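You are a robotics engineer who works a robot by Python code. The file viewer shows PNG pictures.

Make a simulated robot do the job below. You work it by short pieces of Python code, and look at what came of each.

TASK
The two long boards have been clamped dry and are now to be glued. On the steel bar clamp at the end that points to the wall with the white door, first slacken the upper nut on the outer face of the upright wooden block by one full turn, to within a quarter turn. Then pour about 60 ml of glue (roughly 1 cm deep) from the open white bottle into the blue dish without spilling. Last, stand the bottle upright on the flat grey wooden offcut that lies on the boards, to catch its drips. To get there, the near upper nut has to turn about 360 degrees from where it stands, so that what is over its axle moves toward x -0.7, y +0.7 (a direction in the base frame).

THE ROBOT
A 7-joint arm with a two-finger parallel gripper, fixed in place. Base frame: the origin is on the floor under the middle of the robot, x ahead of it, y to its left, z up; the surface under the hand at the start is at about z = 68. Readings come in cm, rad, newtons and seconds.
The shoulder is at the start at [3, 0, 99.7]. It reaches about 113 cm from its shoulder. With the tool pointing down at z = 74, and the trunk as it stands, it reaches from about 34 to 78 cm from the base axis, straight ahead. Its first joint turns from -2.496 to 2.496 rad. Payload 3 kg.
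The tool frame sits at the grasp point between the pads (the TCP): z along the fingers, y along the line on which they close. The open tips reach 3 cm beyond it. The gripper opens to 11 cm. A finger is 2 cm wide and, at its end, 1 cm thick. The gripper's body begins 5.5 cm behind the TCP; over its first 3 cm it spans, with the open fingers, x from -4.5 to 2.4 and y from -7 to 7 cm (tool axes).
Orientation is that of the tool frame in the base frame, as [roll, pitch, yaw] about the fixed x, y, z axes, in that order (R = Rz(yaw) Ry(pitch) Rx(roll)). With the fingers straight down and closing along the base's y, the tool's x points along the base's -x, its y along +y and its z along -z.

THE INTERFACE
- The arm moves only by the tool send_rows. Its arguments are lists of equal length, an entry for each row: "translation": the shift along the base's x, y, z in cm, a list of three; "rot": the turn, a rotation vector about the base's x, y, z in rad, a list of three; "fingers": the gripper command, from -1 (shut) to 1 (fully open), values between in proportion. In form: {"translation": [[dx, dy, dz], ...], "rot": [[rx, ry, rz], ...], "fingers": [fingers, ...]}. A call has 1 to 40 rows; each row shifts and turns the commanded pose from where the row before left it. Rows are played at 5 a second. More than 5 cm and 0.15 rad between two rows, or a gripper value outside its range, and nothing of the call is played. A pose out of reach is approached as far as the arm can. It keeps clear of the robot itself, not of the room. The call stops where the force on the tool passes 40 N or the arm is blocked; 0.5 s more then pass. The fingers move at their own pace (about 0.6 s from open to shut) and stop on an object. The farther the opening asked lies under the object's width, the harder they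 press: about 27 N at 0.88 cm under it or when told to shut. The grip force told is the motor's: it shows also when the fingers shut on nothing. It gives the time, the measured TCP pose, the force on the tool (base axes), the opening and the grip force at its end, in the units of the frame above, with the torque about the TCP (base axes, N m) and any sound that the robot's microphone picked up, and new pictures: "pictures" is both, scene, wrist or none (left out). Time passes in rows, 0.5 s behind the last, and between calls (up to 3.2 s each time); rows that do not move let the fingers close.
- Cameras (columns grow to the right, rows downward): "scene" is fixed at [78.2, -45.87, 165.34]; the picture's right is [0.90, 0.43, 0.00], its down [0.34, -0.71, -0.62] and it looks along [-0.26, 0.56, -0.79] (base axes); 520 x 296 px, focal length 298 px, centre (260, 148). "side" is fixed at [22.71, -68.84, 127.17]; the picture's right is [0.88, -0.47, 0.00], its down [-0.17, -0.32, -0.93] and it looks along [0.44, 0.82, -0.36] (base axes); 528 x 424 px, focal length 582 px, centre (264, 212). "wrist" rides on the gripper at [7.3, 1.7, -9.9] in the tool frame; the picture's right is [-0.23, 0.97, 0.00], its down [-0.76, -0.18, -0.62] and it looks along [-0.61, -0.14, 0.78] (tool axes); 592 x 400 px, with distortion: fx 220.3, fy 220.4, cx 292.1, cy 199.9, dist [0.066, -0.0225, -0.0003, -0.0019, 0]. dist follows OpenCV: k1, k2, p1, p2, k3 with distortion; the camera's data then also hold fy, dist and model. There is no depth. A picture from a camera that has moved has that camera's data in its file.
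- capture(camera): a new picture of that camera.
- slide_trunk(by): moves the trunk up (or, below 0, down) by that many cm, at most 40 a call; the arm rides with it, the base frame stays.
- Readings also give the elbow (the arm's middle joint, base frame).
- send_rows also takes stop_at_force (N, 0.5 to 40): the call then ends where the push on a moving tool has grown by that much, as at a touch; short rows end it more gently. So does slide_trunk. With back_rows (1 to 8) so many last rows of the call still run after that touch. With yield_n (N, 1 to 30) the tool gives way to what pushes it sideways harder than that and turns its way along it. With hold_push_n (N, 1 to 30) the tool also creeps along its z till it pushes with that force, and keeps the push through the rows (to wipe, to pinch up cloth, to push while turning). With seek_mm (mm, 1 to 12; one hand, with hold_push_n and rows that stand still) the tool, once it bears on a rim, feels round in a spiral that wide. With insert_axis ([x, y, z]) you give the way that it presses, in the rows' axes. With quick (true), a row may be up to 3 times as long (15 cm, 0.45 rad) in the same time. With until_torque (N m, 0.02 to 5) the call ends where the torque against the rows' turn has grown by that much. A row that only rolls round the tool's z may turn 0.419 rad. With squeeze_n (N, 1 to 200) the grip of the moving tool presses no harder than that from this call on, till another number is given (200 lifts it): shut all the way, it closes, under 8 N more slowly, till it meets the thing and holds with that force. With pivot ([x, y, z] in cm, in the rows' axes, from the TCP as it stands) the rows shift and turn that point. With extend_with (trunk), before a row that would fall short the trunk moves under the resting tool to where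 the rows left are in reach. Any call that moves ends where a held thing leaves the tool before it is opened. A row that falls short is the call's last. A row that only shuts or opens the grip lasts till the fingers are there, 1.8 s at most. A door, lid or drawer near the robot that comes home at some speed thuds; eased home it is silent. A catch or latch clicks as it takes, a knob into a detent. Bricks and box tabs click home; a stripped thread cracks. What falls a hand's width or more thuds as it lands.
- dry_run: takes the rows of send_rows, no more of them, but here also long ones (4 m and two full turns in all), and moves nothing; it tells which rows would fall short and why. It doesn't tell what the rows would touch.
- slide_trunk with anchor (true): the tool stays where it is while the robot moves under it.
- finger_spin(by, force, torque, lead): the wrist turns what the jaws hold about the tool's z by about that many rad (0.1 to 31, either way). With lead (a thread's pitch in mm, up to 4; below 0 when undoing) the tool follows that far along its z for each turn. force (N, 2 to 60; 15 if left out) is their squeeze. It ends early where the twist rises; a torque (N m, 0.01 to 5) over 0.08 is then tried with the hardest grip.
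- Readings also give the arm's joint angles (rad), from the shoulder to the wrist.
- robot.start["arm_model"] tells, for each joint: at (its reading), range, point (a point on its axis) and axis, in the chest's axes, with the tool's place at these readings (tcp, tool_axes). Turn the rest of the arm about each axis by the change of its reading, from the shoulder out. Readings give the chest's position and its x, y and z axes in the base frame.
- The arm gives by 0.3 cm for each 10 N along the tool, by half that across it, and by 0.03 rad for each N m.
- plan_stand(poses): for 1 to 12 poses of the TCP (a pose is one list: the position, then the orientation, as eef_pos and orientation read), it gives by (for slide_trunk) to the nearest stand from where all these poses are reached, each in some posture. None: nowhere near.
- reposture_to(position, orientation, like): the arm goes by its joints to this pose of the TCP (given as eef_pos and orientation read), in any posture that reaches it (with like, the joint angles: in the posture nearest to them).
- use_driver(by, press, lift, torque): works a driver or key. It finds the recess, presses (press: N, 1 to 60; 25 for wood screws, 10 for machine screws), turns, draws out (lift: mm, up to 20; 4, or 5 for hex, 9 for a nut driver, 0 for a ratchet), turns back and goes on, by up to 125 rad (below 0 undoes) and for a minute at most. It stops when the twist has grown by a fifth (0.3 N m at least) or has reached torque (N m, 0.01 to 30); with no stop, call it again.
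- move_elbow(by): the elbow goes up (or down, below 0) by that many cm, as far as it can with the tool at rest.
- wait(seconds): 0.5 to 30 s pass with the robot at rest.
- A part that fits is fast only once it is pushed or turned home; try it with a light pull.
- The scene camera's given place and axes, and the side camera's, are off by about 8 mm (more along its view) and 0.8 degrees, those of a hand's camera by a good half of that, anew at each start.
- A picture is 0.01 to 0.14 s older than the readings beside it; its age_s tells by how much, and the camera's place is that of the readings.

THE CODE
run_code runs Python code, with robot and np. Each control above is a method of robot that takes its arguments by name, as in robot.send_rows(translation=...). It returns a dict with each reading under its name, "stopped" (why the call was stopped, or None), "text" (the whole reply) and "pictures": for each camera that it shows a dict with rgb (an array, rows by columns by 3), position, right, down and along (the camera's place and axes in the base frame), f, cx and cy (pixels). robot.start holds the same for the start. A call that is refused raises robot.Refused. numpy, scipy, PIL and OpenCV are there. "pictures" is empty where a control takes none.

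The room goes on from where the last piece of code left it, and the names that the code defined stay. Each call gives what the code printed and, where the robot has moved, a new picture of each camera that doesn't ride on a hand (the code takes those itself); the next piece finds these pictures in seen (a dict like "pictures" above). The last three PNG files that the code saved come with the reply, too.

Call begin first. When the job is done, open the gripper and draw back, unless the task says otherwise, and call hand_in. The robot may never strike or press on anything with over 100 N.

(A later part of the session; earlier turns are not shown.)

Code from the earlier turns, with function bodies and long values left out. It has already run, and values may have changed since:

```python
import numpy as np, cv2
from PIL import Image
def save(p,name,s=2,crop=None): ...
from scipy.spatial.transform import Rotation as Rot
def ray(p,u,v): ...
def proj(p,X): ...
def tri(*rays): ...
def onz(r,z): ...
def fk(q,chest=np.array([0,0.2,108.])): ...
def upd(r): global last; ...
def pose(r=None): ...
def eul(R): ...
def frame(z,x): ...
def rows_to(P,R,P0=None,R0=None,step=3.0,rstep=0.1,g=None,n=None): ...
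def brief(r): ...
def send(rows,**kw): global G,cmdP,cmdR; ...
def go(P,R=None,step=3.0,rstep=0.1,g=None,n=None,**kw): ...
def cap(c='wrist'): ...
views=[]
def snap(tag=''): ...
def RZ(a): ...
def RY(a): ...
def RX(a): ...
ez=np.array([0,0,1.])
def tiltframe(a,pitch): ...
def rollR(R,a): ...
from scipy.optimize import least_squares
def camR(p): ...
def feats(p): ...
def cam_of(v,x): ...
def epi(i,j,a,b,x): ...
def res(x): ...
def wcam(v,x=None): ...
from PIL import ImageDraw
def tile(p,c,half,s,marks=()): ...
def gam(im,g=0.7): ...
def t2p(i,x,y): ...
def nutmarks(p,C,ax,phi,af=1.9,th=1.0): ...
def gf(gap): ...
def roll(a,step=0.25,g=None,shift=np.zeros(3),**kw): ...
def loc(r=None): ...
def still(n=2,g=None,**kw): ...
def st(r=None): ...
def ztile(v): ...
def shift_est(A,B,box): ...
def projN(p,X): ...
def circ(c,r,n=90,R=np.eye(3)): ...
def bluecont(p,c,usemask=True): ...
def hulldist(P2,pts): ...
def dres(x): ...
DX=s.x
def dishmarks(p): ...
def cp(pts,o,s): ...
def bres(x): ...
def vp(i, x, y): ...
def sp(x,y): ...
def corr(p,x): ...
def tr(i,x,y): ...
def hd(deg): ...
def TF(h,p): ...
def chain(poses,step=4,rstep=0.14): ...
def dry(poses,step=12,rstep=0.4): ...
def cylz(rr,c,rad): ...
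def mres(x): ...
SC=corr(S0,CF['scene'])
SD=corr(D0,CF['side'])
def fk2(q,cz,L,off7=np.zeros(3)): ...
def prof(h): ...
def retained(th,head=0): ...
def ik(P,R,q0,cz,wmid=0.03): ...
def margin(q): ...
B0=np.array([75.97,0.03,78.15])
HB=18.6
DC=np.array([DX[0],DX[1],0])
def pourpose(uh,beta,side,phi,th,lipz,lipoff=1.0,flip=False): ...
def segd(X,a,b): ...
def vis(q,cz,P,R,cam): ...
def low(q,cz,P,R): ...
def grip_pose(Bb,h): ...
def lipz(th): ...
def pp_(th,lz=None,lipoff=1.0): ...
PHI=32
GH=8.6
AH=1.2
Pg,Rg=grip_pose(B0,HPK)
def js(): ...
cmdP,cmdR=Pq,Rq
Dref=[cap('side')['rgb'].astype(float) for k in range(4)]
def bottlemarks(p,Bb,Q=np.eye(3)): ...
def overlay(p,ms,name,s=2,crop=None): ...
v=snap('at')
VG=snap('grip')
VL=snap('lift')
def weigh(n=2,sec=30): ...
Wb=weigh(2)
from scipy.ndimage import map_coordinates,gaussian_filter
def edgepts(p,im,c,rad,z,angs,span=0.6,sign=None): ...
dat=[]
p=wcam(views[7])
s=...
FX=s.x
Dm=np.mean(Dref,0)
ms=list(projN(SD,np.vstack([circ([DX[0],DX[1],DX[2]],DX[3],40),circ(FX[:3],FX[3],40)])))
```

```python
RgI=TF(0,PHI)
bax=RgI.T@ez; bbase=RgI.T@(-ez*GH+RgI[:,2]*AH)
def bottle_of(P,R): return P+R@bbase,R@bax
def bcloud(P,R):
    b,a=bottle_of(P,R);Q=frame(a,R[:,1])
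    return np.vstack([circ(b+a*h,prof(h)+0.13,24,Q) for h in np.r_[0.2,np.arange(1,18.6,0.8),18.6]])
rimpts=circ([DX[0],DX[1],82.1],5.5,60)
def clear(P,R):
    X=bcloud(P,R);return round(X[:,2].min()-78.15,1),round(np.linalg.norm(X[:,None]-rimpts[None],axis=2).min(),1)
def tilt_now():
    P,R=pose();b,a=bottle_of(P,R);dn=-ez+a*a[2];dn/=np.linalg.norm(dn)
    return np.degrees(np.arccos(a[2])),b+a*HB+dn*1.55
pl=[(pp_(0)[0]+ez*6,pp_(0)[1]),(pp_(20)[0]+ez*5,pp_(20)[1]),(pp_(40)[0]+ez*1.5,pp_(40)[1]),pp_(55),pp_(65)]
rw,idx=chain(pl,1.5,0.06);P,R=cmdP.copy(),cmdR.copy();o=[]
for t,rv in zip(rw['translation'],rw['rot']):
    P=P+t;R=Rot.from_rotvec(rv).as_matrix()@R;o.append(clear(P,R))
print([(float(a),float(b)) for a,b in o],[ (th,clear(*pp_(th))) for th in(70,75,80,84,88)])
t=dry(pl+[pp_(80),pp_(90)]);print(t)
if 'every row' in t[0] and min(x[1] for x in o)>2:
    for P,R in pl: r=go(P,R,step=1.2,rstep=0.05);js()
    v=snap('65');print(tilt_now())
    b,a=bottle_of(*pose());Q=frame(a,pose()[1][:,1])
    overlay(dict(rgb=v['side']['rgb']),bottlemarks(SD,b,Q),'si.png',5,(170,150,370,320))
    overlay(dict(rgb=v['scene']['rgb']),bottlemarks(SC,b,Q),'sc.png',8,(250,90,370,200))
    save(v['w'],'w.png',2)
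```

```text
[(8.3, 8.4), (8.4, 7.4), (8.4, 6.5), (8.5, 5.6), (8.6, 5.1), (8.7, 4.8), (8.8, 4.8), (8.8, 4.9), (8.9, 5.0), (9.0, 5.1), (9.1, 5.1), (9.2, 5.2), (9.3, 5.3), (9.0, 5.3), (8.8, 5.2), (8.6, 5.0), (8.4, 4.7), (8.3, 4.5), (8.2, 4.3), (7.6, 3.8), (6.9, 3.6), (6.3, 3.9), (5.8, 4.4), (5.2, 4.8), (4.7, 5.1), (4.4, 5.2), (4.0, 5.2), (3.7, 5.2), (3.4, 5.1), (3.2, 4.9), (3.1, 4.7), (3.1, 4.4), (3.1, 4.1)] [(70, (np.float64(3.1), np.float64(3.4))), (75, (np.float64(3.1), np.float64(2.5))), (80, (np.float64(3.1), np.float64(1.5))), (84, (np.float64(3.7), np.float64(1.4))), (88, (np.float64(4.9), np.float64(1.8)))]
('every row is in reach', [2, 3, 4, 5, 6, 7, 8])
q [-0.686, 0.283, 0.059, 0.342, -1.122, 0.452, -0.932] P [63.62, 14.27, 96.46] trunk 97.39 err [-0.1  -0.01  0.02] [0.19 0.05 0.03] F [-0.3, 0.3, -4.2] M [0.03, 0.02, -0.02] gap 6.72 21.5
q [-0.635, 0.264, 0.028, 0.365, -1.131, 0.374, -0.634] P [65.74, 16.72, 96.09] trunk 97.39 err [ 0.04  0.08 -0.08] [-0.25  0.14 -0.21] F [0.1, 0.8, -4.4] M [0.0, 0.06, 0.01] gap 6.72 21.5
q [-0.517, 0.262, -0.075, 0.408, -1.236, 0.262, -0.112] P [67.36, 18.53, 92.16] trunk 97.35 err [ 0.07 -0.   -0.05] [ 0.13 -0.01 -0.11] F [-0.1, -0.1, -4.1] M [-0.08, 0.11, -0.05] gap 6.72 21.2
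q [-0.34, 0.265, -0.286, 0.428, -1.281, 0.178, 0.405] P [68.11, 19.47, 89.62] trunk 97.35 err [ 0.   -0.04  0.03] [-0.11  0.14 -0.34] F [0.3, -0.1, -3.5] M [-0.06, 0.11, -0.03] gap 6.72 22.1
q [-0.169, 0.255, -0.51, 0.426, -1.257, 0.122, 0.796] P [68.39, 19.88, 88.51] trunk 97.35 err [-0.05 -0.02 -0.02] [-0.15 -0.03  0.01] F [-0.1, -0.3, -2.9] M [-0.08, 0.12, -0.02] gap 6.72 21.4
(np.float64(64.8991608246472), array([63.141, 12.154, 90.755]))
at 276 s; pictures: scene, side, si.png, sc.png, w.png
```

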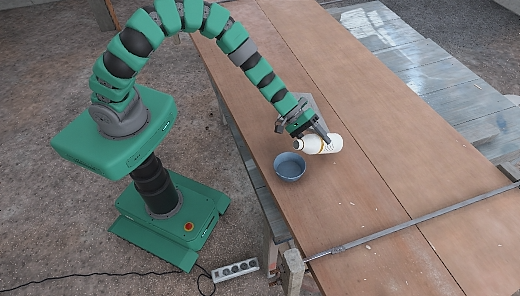

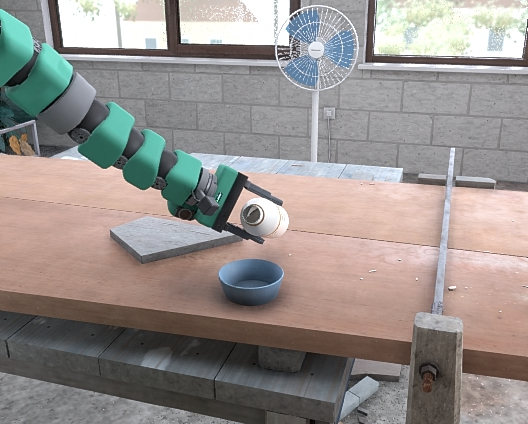

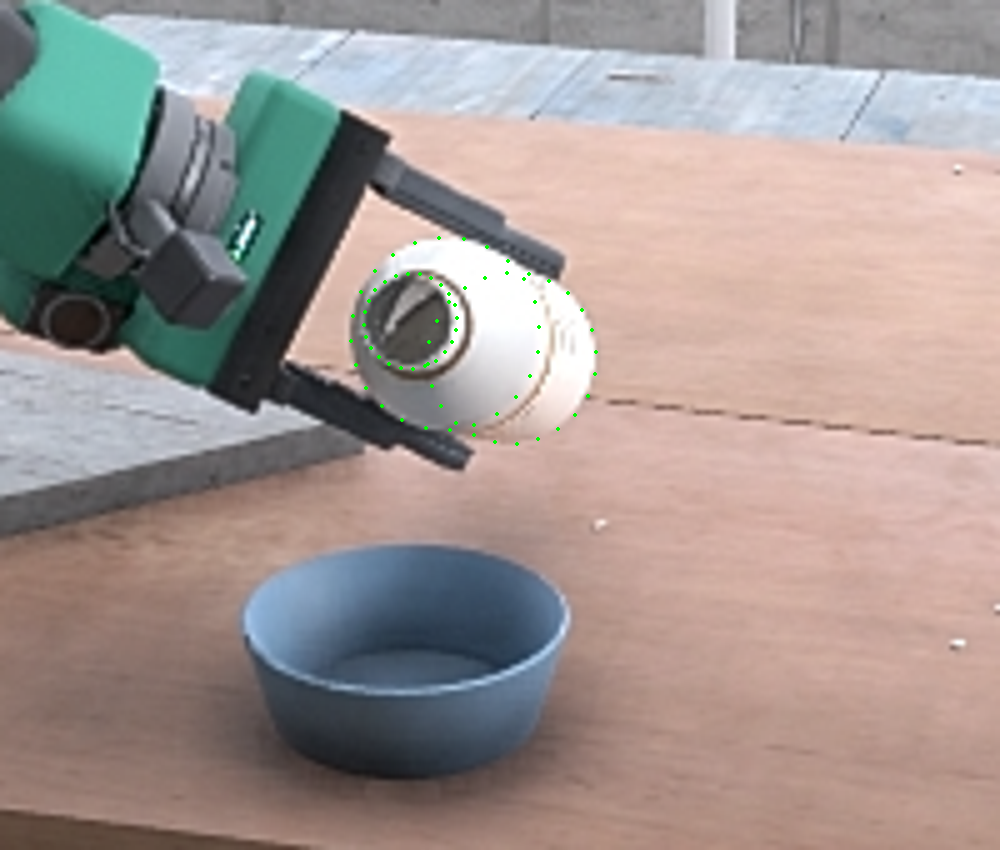

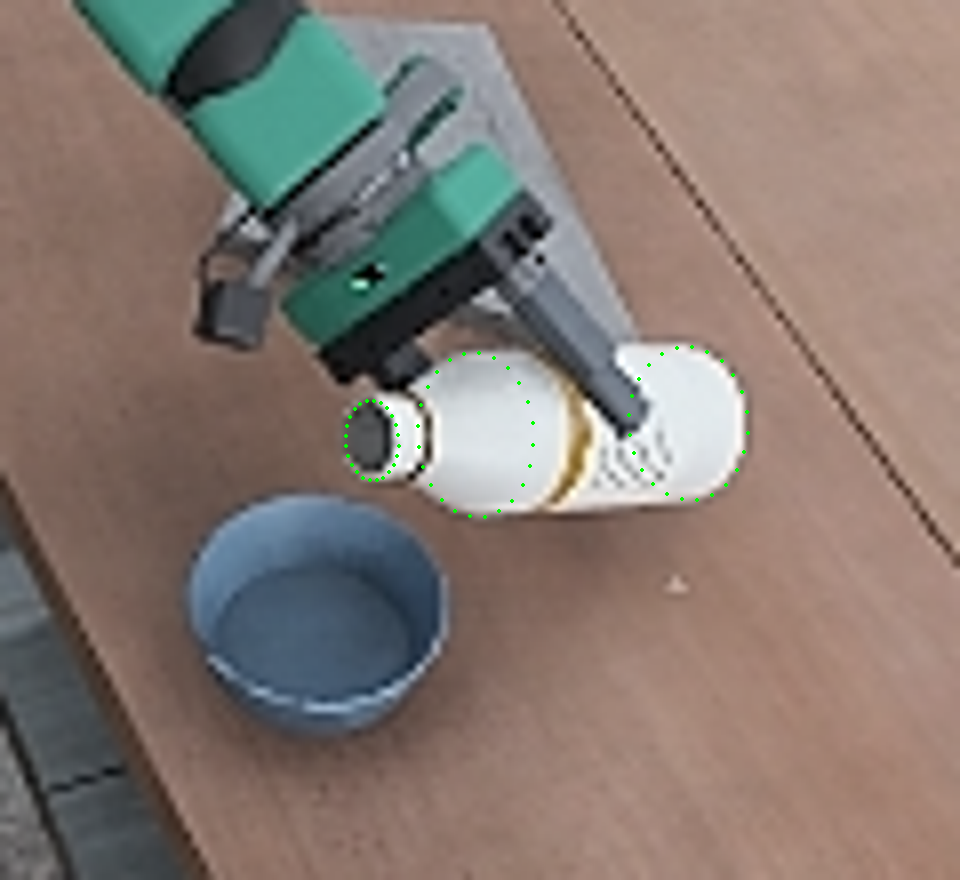

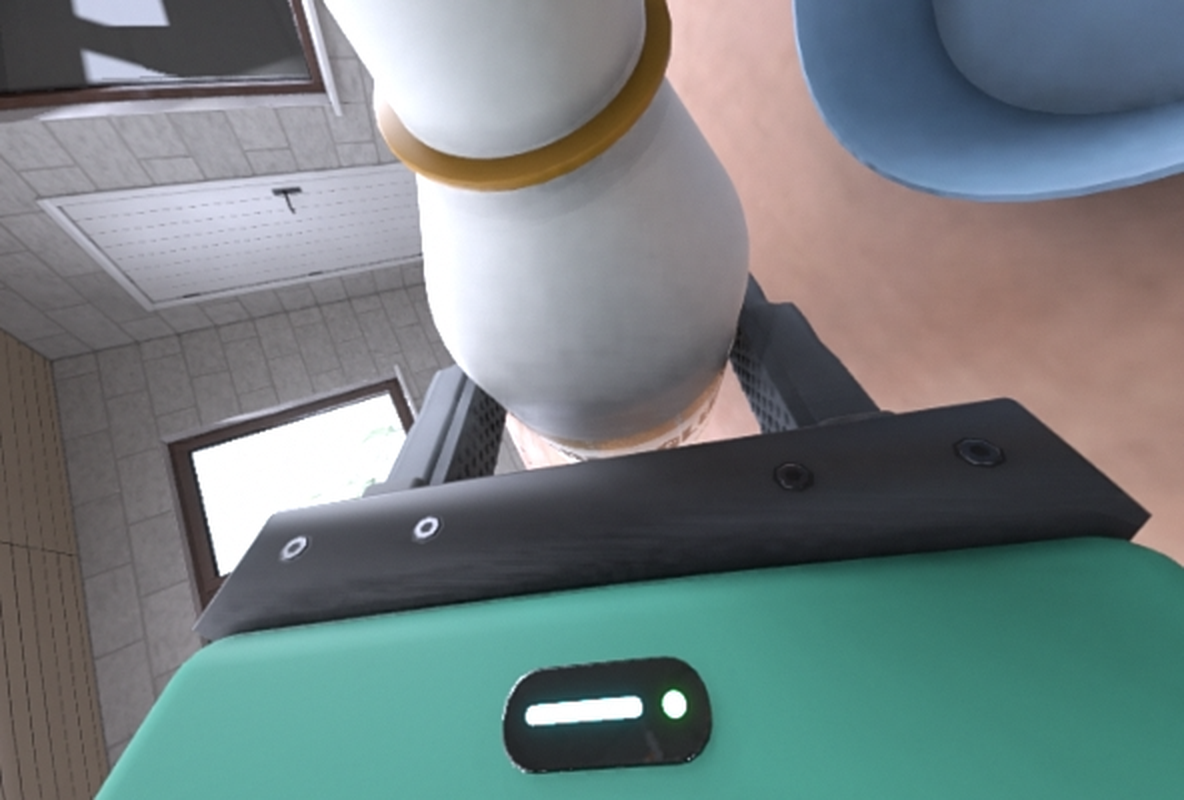

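```python
Z0=78.56;RF=4.29;SL=0.315
def vol(h): r1=RF+SL*h;return np.pi*h*(RF**2+RF*r1+r1**2)/3
vd=DC[:2]-SD['position'][:2];AF=np.arctan2(vd[1],vd[0])
def whiteness(im,uv):
    c=np.stack([map_coordinates(im[...,k].astype(float),[uv[:,1],uv[:,0]],order=1) for k in range(3)],1);return c
hsamp=np.arange(-0.8,2.2,0.02)
def wallpts(a): return np.array([[FX[0]+(RF+(SL*h if h>0 else 2.2*h))*np.cos(a),FX[1]+(RF+(SL*h if h>0 else 2.2*h))*np.sin(a),Z0+max(h,0)] for h in hsamp])
WUV=[projN(SD,wallpts(AF+np.radians(d))) for d in(-40,-33,-26,-19,19,26,33,40)]
def level(im):
    out=[]
    for uv in WUV:
        c=whiteness(im,uv);red=c[:,0];ratio=c[:,0]/(c[:,2]+1)
        k0=np.searchsorted(hsamp,-0.2)
        if ratio[k0-5:k0].mean()<0.88: out.append(0);continue
        g=-np.gradient(gaussian_filter(red,2));g[:k0]=0;g[hsamp>1.9]=0;k=g.argmax();w=g[max(k-10,0):k+11].clip(0)**2
        out.append((hsamp[max(k-10,0):k+11]*w).sum()/w.sum())
    return np.array(out)
fl=np.vstack([circ([FX[0],FX[1],Z0],rr,int(rr*12)) for rr in(0.5,1,1.5,2,2.5,3)]);FUV=projN(SC,fl);FUV=FUV[FUV[:,1]>proj(SC,[FX[0],FX[1],Z0])[1]-2]
def gluefrac(im): c=whiteness(im,FUV);return (c[:,0]/(c[:,2]+1)>0.9).mean()
def look():
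    a=cap('side')['rgb'];b=cap('scene')['rgb'];return a,b
def panel(a,b,txt=''):
    A=Image.fromarray(a.astype(np.uint8)).crop((210,200,300,310)).resize((360,440),Image.BICUBIC)
    B=Image.fromarray(b.astype(np.uint8)).crop((267,140,317,185)).resize((360,324),Image.BICUBIC)
    ImageDraw.Draw(A).text((3,3),txt,fill=(255,255,0));return np.vstack([np.array(A),np.array(B)])
def mosaic(ps,name,nc=4):
    ps=list(ps)
    while len(ps)%nc: ps.append(ps[0]*0)
    Image.fromarray(np.vstack([np.hstack(ps[i:i+nc]) for i in range(0,len(ps),nc)])).save(name)
TH=65
def tilt_to(th,dstep=1.5,hold=0,lz=None):
    global TH
    n=max(1,int(np.ceil(abs(th-TH)/dstep)));ths=np.linspace(TH,th,n+1)[1:]
    rw,_=chain([pp_(x,max(lipz(x),LZ)) for x in ths]+[pp_(th,max(lipz(th),LZ))]*hold,4,0.14)
    r=send(rw);TH=th;return r
LZ=85.9
ps=[]
for th in(71,74,76,77.5,79,80,81,82,83):
    r=tilt_to(th,hold=4);a,b=look();t_,lip=tilt_now();gfc=gluefrac(b)
    print(th,round(t_,2),lip.round(2),r['clock'],gfc,level(a).round(2),r['joint angles']);ps.append(panel(a,b,str(th)))
    if gfc>0.02 or level(a).max()>0: 
        tilt_to(th-6,dstep=2);a,b=look();ps.append(panel(a,b,'back'));break
mosaic(ps[-8:],'z.png')
```

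```text
71 71.12 [63.1  12.14 88.81] 281.3 0.0 [0 0 0 0 0 0 0 0] [-0.07, 0.255, -0.632, 0.415, -1.295, 0.11, 1.082]
74 74.07 [63.16 12.18 88.07] 282.7 0.0 [0 0 0 0 0 0 0 0] [-0.073, 0.26, -0.637, 0.422, -1.438, 0.117, 1.279]
76 76.04 [63.12 12.3  87.52] 284.0 0.0 [0 0 0 0 0 0 0 0] [-0.082, 0.264, -0.637, 0.428, -1.536, 0.126, 1.417]
77.5 77.65 [63.12 12.31 86.92] 285.1 0.0 [0 0 0 0 0 0 0 0] [-0.086, 0.267, -0.637, 0.429, -1.583, 0.134, 1.485]
79 79.16 [63.15 12.31 86.51] 286.2 0.0 [0 0 0 0 0 0 0 0] [-0.091, 0.269, -0.637, 0.435, -1.644, 0.14, 1.578]
80 79.92 [63.23 12.22 86.25] 287.3 0.0 [0 0 0 0 0 0 0 0] [-0.094, 0.272, -0.637, 0.436, -1.663, 0.147, 1.609]
81 80.73 [63.2  12.24 85.88] 288.4 0.0 [0 0 0 0 0 0 0 0] [-0.11, 0.276, -0.621, 0.44, -1.717, 0.154, 1.662]
82 82.07 [63.19 12.14 85.73] 289.5 0.0 [0 0 0 0 0 0 0 0] [-0.119, 0.279, -0.618, 0.445, -1.765, 0.162, 1.726]
83 83.07 [63.2  12.21 85.9 ] 290.6 0.0 [0 0 0 0 0 0 0 0] [-0.131, 0.283, -0.606, 0.449, -1.799, 0.169, 1.763]
at 291 s; pictures: scene, side, z.png
```

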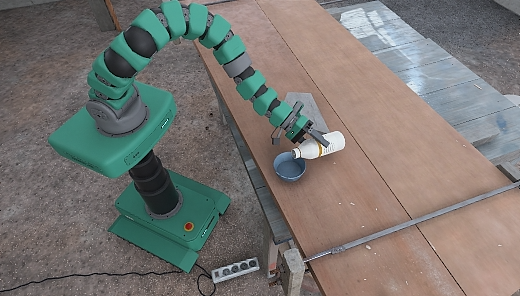

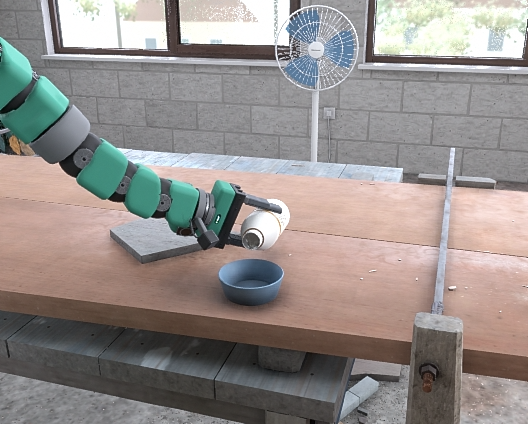

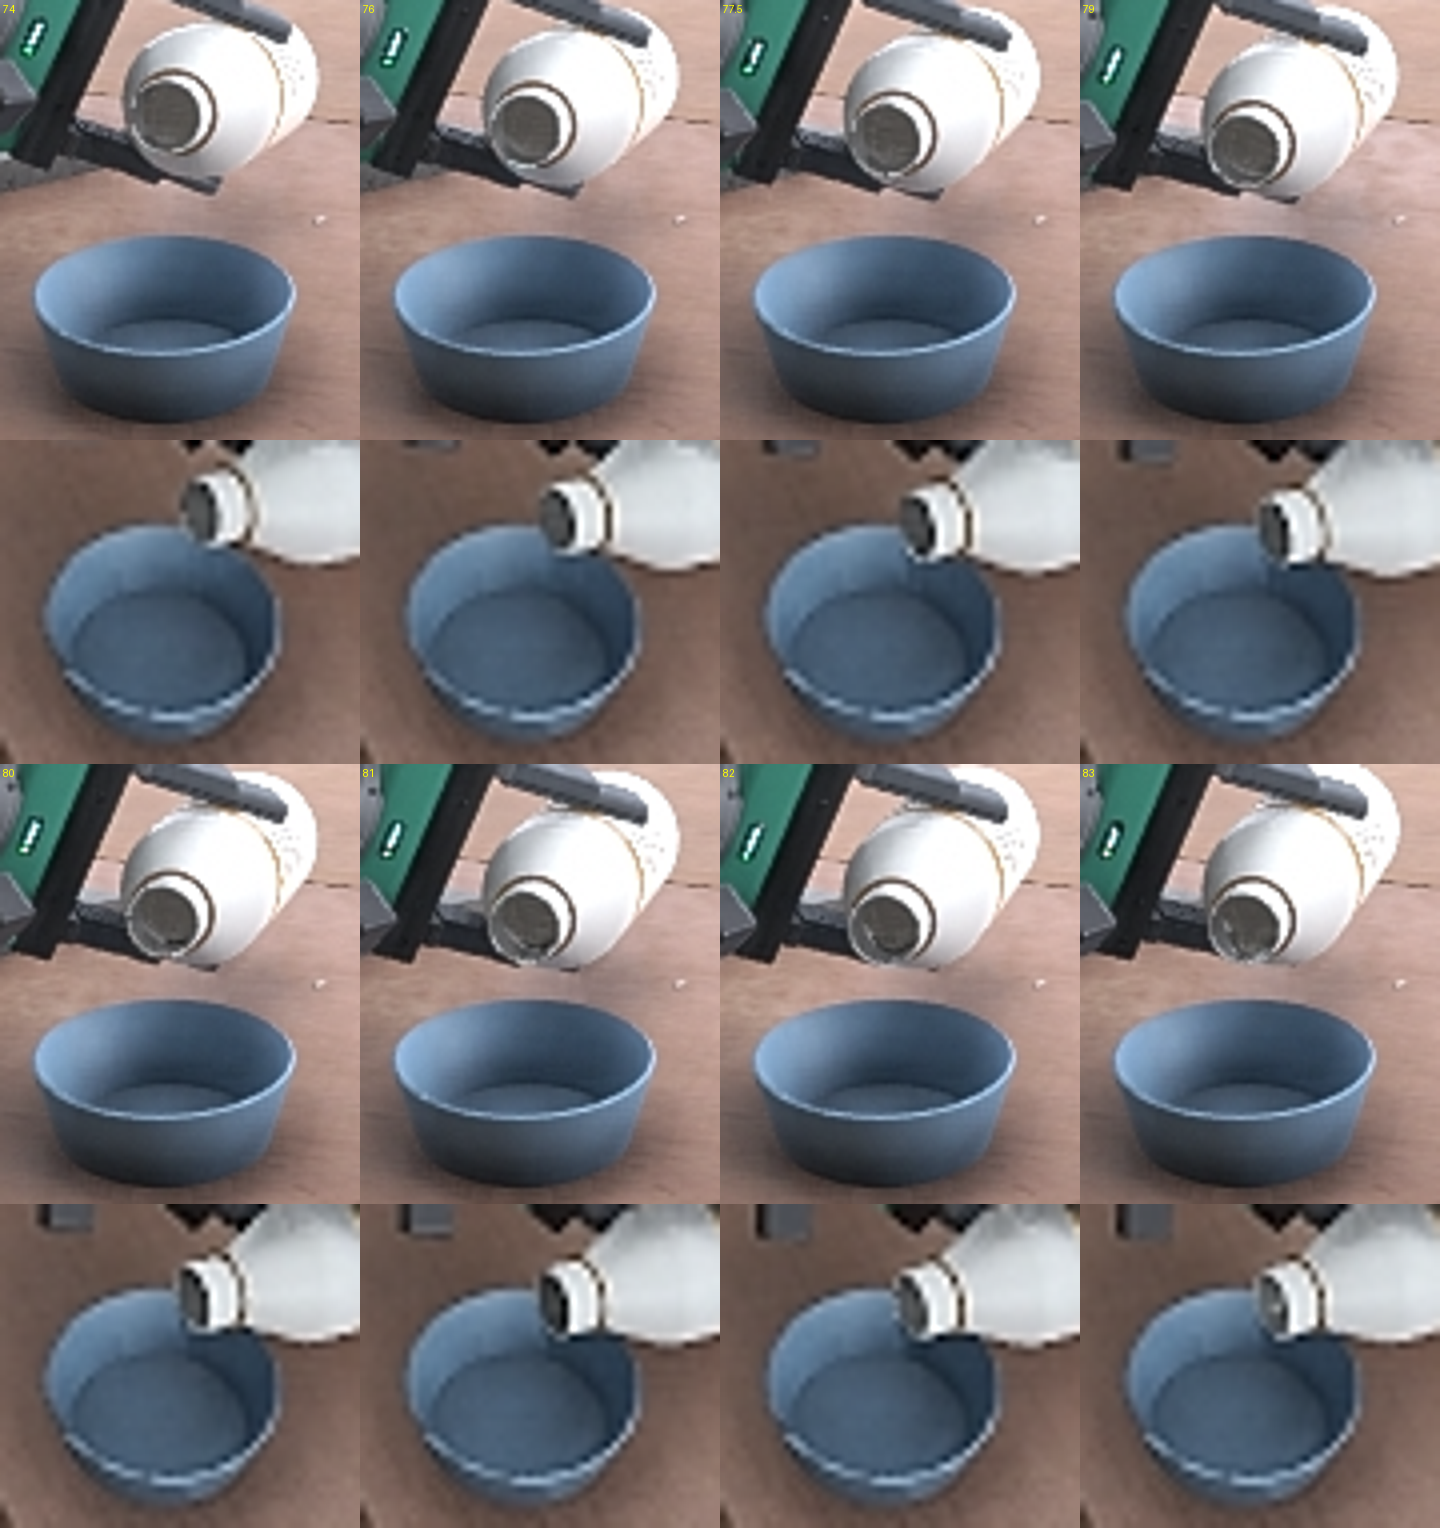

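```python
ps=[];a,b=look();ps.append(panel(a,b,'83 later'));print(gluefrac(b))
for th in(84,84.8,85.5,86.2,87):
    r=tilt_to(th,hold=4);a,b=look();t_,lip=tilt_now();gfc=gluefrac(b)
    print(th,round(t_,2),lip.round(2),r['clock'],gfc,level(a).round(2),r.get('mean force'));ps.append(panel(a,b,str(th)))
    if gfc>0.05 or level(a).max()>0: break
tilt_to(79,dstep=2);a,b=look();ps.append(panel(a,b,'back'))
r=upd(robot.wait(seconds=3));a,b=look();ps.append(panel(a,b,'later'));print(gluefrac(b),level(a).round(2),r['text'])
mosaic(ps[-8:],'z.png')
```

```text
0.0
84 84.1 [63.16 12.19 85.87] 294.9 0.011904761904761904 [0 0 0 0 0 0 0 0] [0.19, 0.15, -3.66]
84.8 84.81 [63.25 12.13 85.89] 296.0 0.047619047619047616 [0 0 0 0 0 0 0 0] [-0.12, -0.19, -3.66]
85.5 85.37 [63.11 12.27 86.05] 297.1 0.10714285714285714 [0 0 0 0 0 0 0 0] [-0.29, -0.12, -3.51]
0.15476190476190477 [0 0 0 0 0 0 0 0] clock: 301.3
eef_pos: [68.64, 20.1, 86.65]
orientation: [-1.999, 0.038, -1.757]
wrist_force: [0.5, -0.7, -3.3]
mean force: [-0.05, 0.05, -3.67]
moment: [-0.02, 0.11, -0.01]
finger_gap: 6.72
gripper_force: 21.3
joint angles: [-0.176, 0.291, -0.532, 0.452, -1.817, 0.176, 1.628]
elbow: [32.49, 26.54, 115.44]
trunk travel left (down, up): [-29.1, 19.9]
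chest position: [0.19, 0.13, 99.59]
chest axes: [[1.0, 0.0, -0.0008], [0.0, 1.0, -0.0001], [0.0008, 0.0001, 1.0]]
at 301 s; pictures: scene, side, z.png
```

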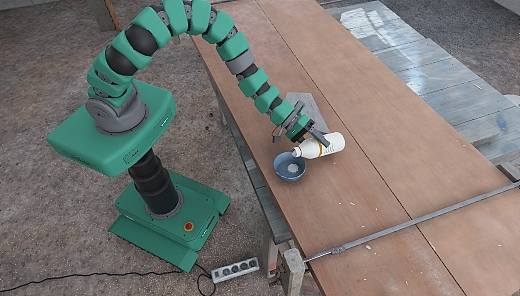

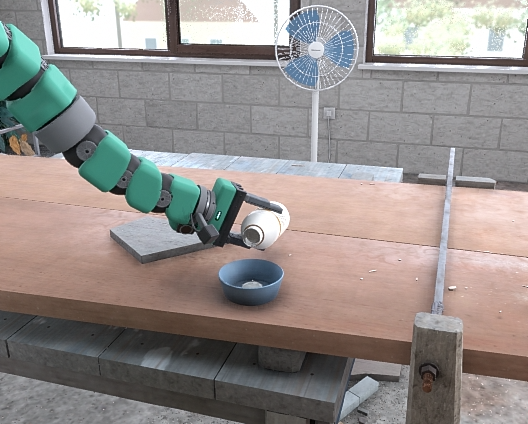

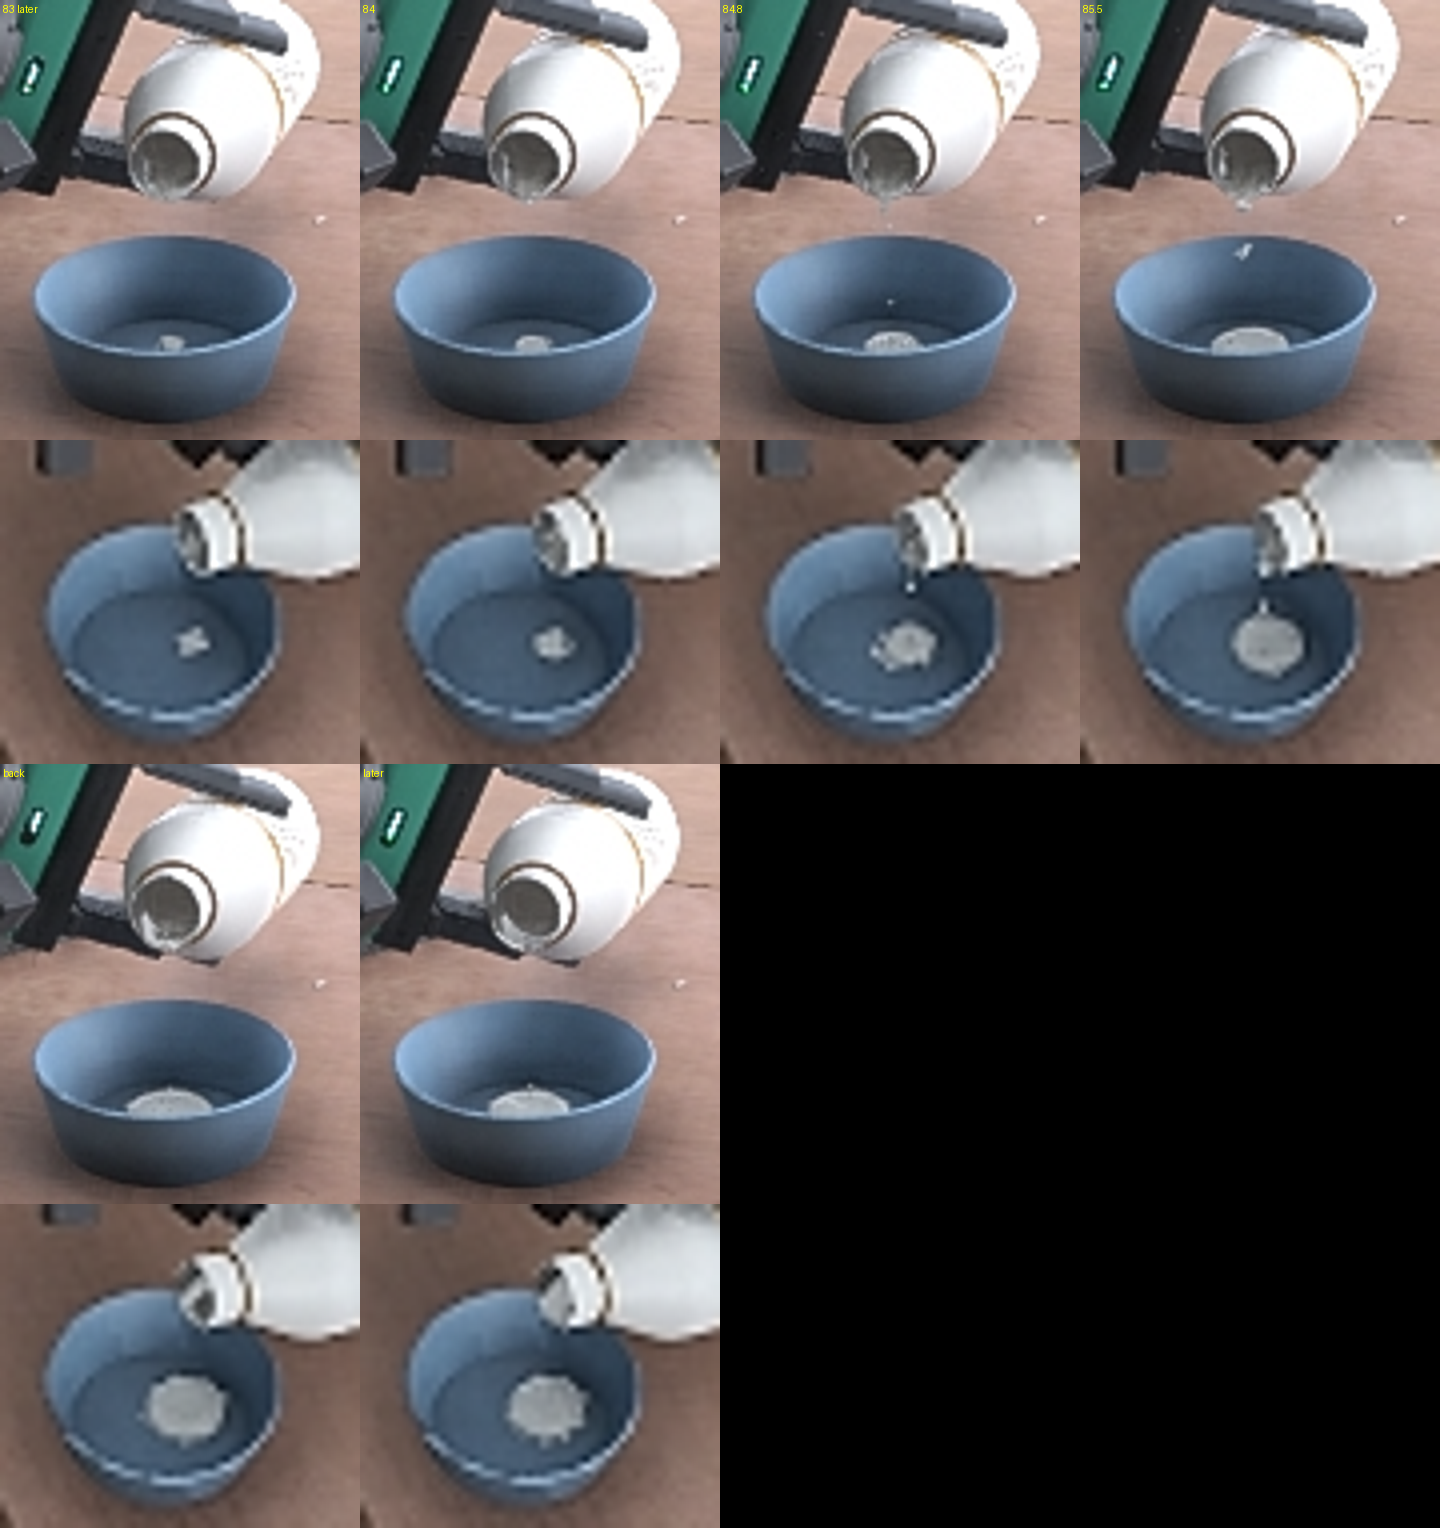

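```python
ps=[]
tilt_to(85,dstep=2)
for k in range(10):
    r=tilt_to(min(86+0.5*k,87.5),hold=3);a,b=look();t_,lip=tilt_now();gfc=gluefrac(b);lv=level(a)
    print(round(t_,2),lip.round(2),r['clock'],round(gfc,2),lv.round(2),r.get('mean force'));ps.append(panel(a,b,str(r['clock'])))
    if np.median(lv)>0.5: break
tilt_to(79,dstep=2)
W1_=weigh(1);a,b=look();ps.append(panel(a,b,'later'));lv=level(a);print(lv.round(2),vol(np.median(lv)),Wb-W1_)
mosaic(ps[:-1][::-1][:7][::-1]+ps[-1:],'z.png')
```

```text
85.92 [63.18 12.22 85.81] 306.6 0.24 [ 0.    0.    0.   -0.14  0.    0.    0.    0.  ] [-0.25, 0.16, -3.61]
86.7 [63.2  12.19 85.84] 307.6 0.36 [ 0.   -0.15 -0.02  0.07  0.    0.    0.    0.  ] [0.0, -0.33, -3.32]
86.93 [63.2  12.19 85.89] 308.5 0.46 [-0.07  0.07  0.15  0.23  0.09 -0.11 -0.17  0.  ] [0.13, 0.58, -3.09]
87.41 [63.15 12.12 85.96] 309.4 0.62 [ 0.19  0.24  0.33  0.34  0.34  0.19  0.15 -0.02] [0.05, 0.47, -3.43]
87.41 [63.15 12.13 85.96] 310.3 0.7 [0.36 0.38 0.33 0.36 0.32 0.37 0.45 0.45] [-0.09, -0.16, -3.52]
87.41 [63.15 12.13 85.96] 311.2 0.75 [0.35 0.39 0.42 0.39 0.41 0.4  0.39 0.32] [-0.11, 0.26, -3.62]
87.41 [63.15 12.12 85.96] 312.1 0.85 [0.44 0.43 0.45 0.38 0.43 0.38 0.37 0.37] [0.43, 0.09, -3.37]
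87.41 [63.14 12.12 85.96] 313.0 0.87 [0.45 0.74 0.51 0.4  0.44 0.46 0.64 0.46] [0.09, -0.18, -3.27]
87.41 [63.14 12.12 85.96] 313.9 0.89 [0.42 0.74 0.49 0.42 0.45 0.48 0.7  0.46] [-0.13, 0.13, -3.11]
87.41 [63.15 12.13 85.97] 314.8 0.89 [0.53 0.47 0.48 0.48 0.63 0.72 0.68 0.46] [-0.07, -0.35, -3.25]
[[0.01, -0.05, -3.31]]
[0.49 0.48 0.46 0.49 0.46 0.51 0.49 0.49] 29.326653373884465 0.46999999999999975
at 346 s; pictures: scene, side, z.png
```

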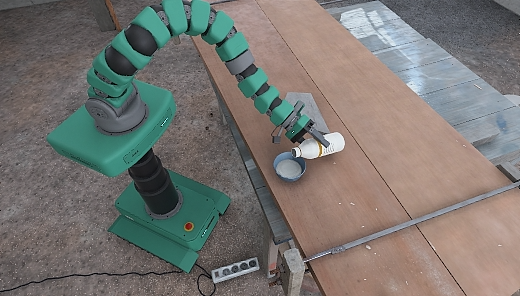

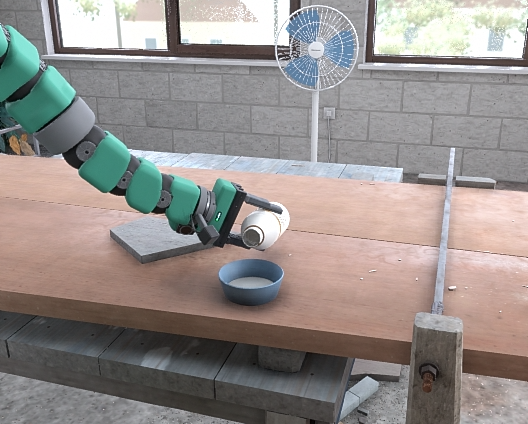

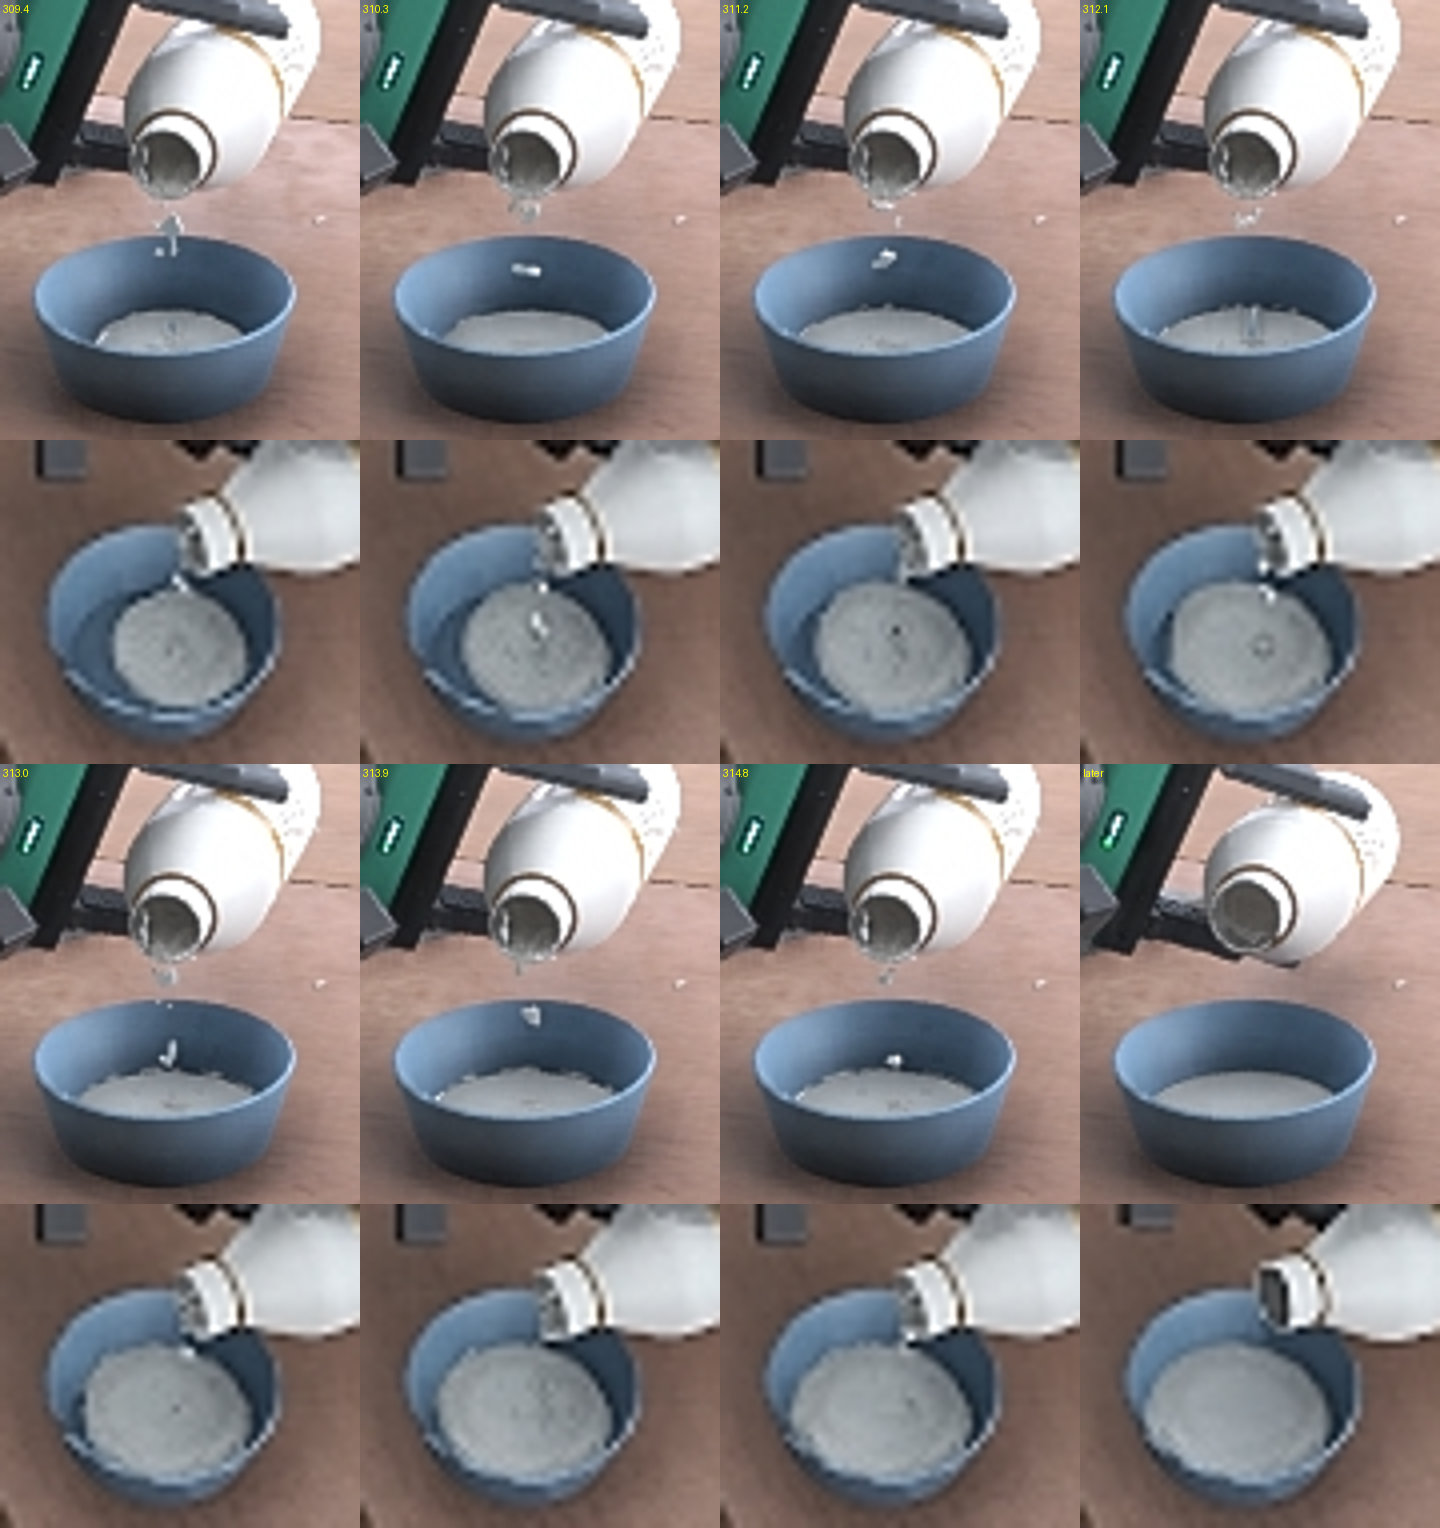

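```python
Ws=[W1_];W2_=weigh(4);W1m=(W1_+4*W2_)/5;print(W1m,Wb-W1m)
A=np.mean([cap('side')['rgb'].astype(float) for k in range(4)],0);print(level(A).round(3))
z0=[]
for uv in WUV:
    red=whiteness(Dm,uv)[:,2];g=-np.gradient(gaussian_filter(red,2));g[abs(hsamp)>0.4]=0;k=g.argmax();w=g[max(k-10,0):k+11].clip(0)**2;z0.append((hsamp[max(k-10,0):k+11]*w).sum()/w.sum())
print(np.round(z0,2))
ms=list(projN(SD,np.vstack([circ([FX[0],FX[1],Z0+h],RF+SL*h,40) for h in(0,0.5,1.0)])))
overlay(dict(rgb=A),ms,'z.png',14,(210,250,292,312))
v=snap('mid');save(v['w'],'w.png',2)
Bm=np.mean([cap('scene')['rgb'].astype(float) for k in range(4)],0);save(Bm,'sc.png',18,(265,140,320,188))
```

```text
[[-0.01, -0.01, -3.33], [-0.01, 0.05, -3.27], [0.02, 0.0, -3.36], [-0.04, 0.0, -3.34]]
3.322 0.45799999999999974
[0.498 0.487 0.456 0.488 0.465 0.506 0.492 0.49 ]
[-0.07 -0.12 -0.08 -0.13 -0.09 -0.09 -0.06 -0.09]
at 467 s; pictures: scene, side, z.png, w.png, sc.png
```

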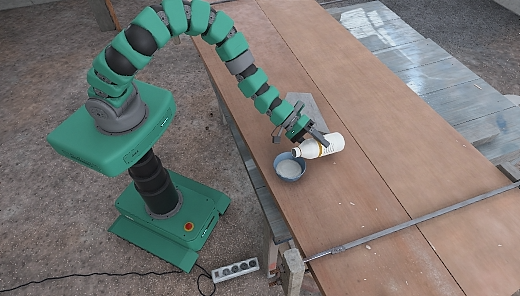

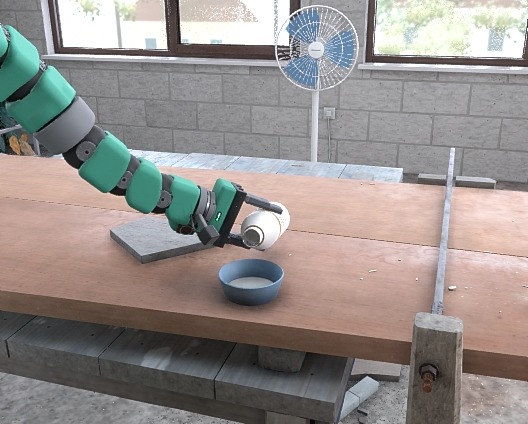

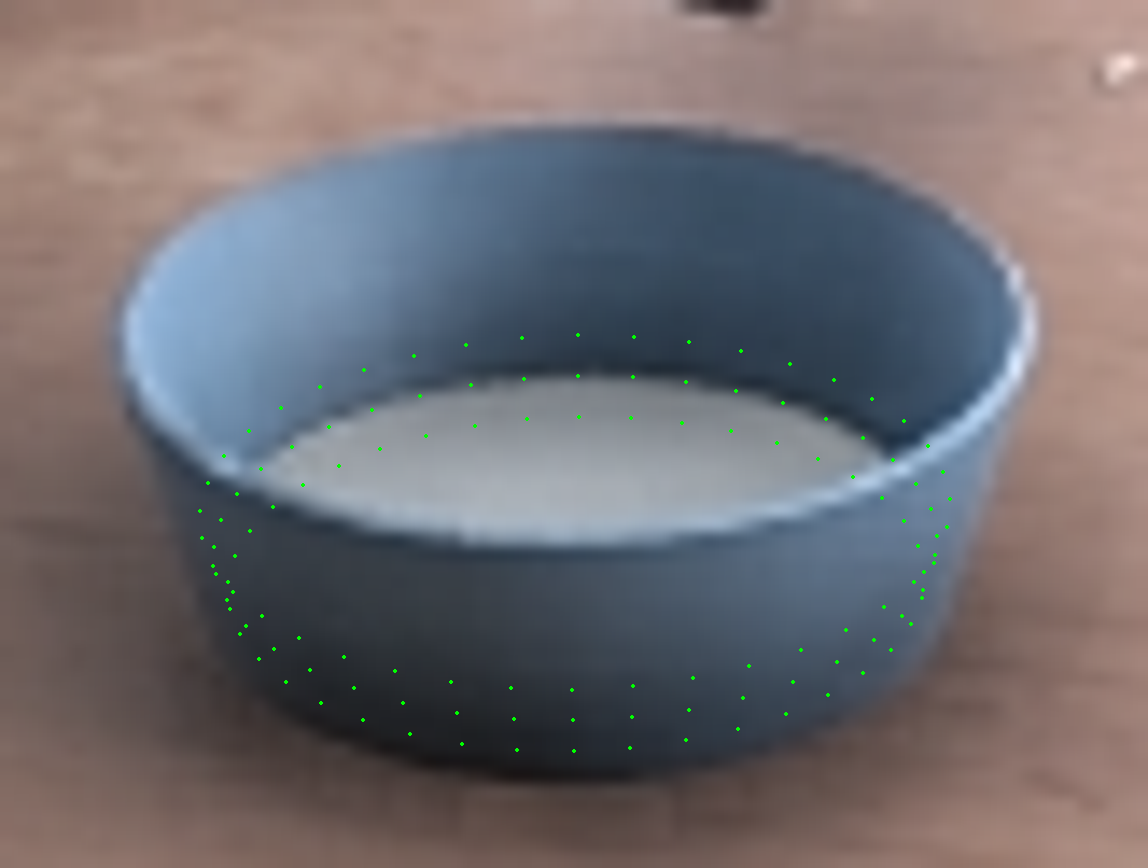

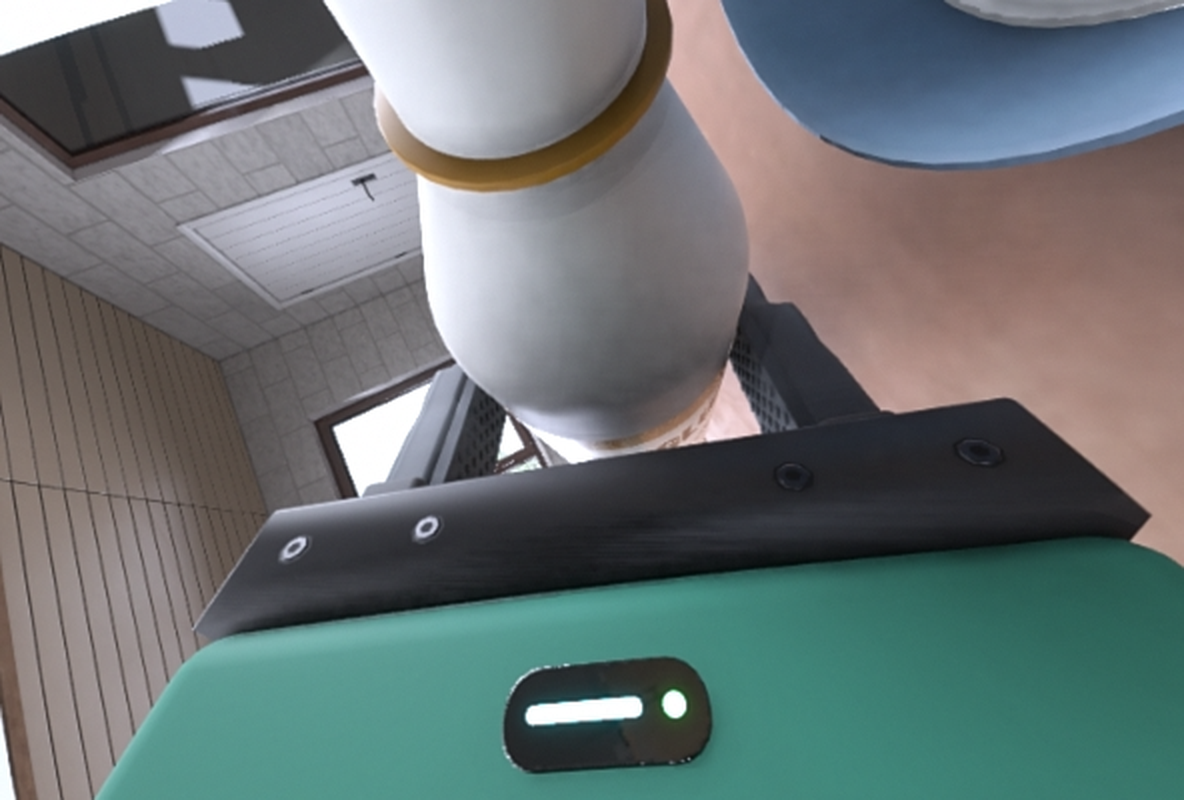

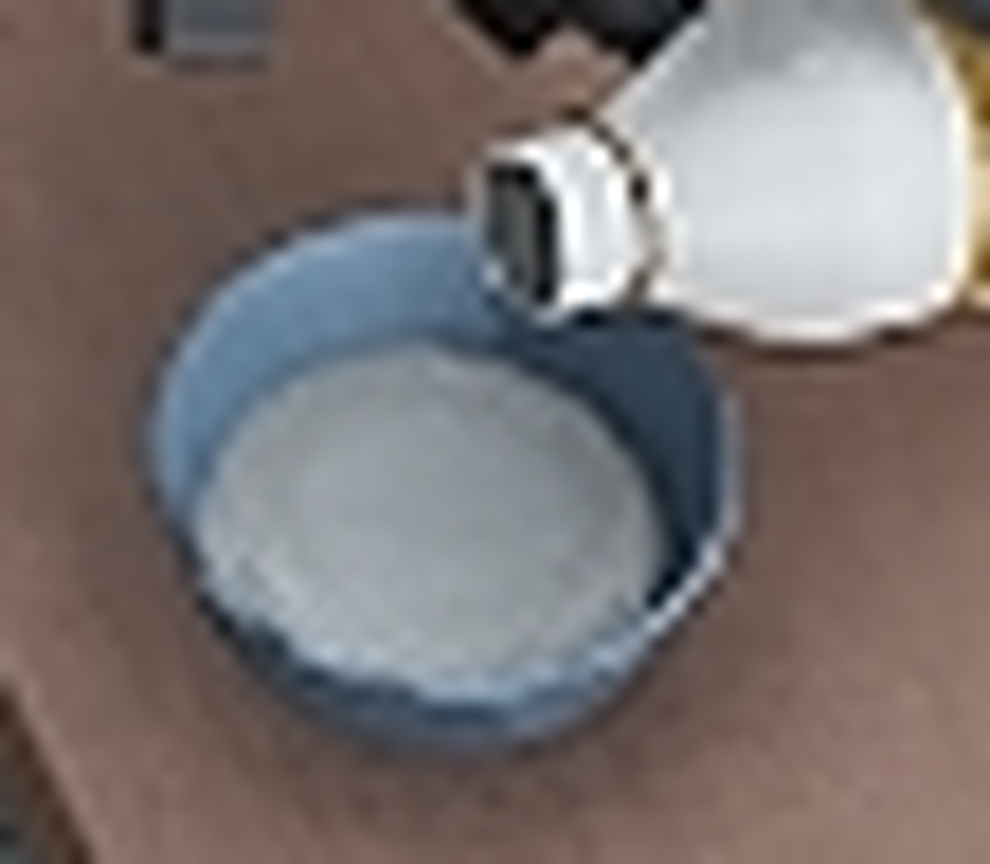

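```python
ps=[]
tilt_to(86,dstep=2)
for k in range(6):
    r=tilt_to(min(87.5+0.5*k,88.4),hold=2);a,b=look();t_,lip=tilt_now();lv=level(a)
    print(round(t_,2),lip.round(2),r['clock'],lv.round(2),np.median(lv).round(2));ps.append(panel(a,b,str(r['clock'])))
    if np.median(lv)>0.70: break
tilt_to(79,dstep=2);upd(robot.wait(seconds=3))
W3=weigh(3);A=np.mean([cap('side')['rgb'].astype(float) for k in range(3)],0);a,b=look();ps.append(panel(a,b,'later'));lv=level(A);print(lv.round(2),vol(np.median(lv)+0.09),Wb-W3,(Wb-W3)/9.81/1.1*1000)
mosaic(ps[-8:],'z.png')
```

```text
87.58 [63.11 12.09 85.86] 468.8 [0.35 0.37 0.31 0.37 0.33 0.36 0.35 0.32] 0.35
88.1 [63.15 12.13 85.95] 469.5 [0.45 0.47 0.46 0.38 0.44 0.69 0.46 0.49] 0.46
88.36 [63.21 12.1  86.  ] 470.2 [0.6  0.59 0.49 0.41 0.45 0.5  0.69 0.47] 0.49
88.36 [63.2  12.1  85.99] 470.9 [0.59 0.56 0.59 0.57 0.68 0.55 0.67 0.68] 0.59
88.36 [63.2 12.1 86. ] 471.6 [0.56 0.57 0.63 0.57 0.78 0.65 0.69 0.62] 0.63
88.36 [63.2 12.1 86. ] 472.3 [0.63 0.65 0.63 0.57 0.59 0.76 0.63 0.6 ] 0.63
[[-0.02, 0.03, -3.13], [0.04, -0.02, -3.15], [-0.03, -0.04, -3.15]]
[0.69 0.7  0.65 0.7  0.72 0.71 0.69 0.68] 47.98357843242787 0.6366666666666667 58.999783770425964
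at 567 s; pictures: scene, side, z.png
```

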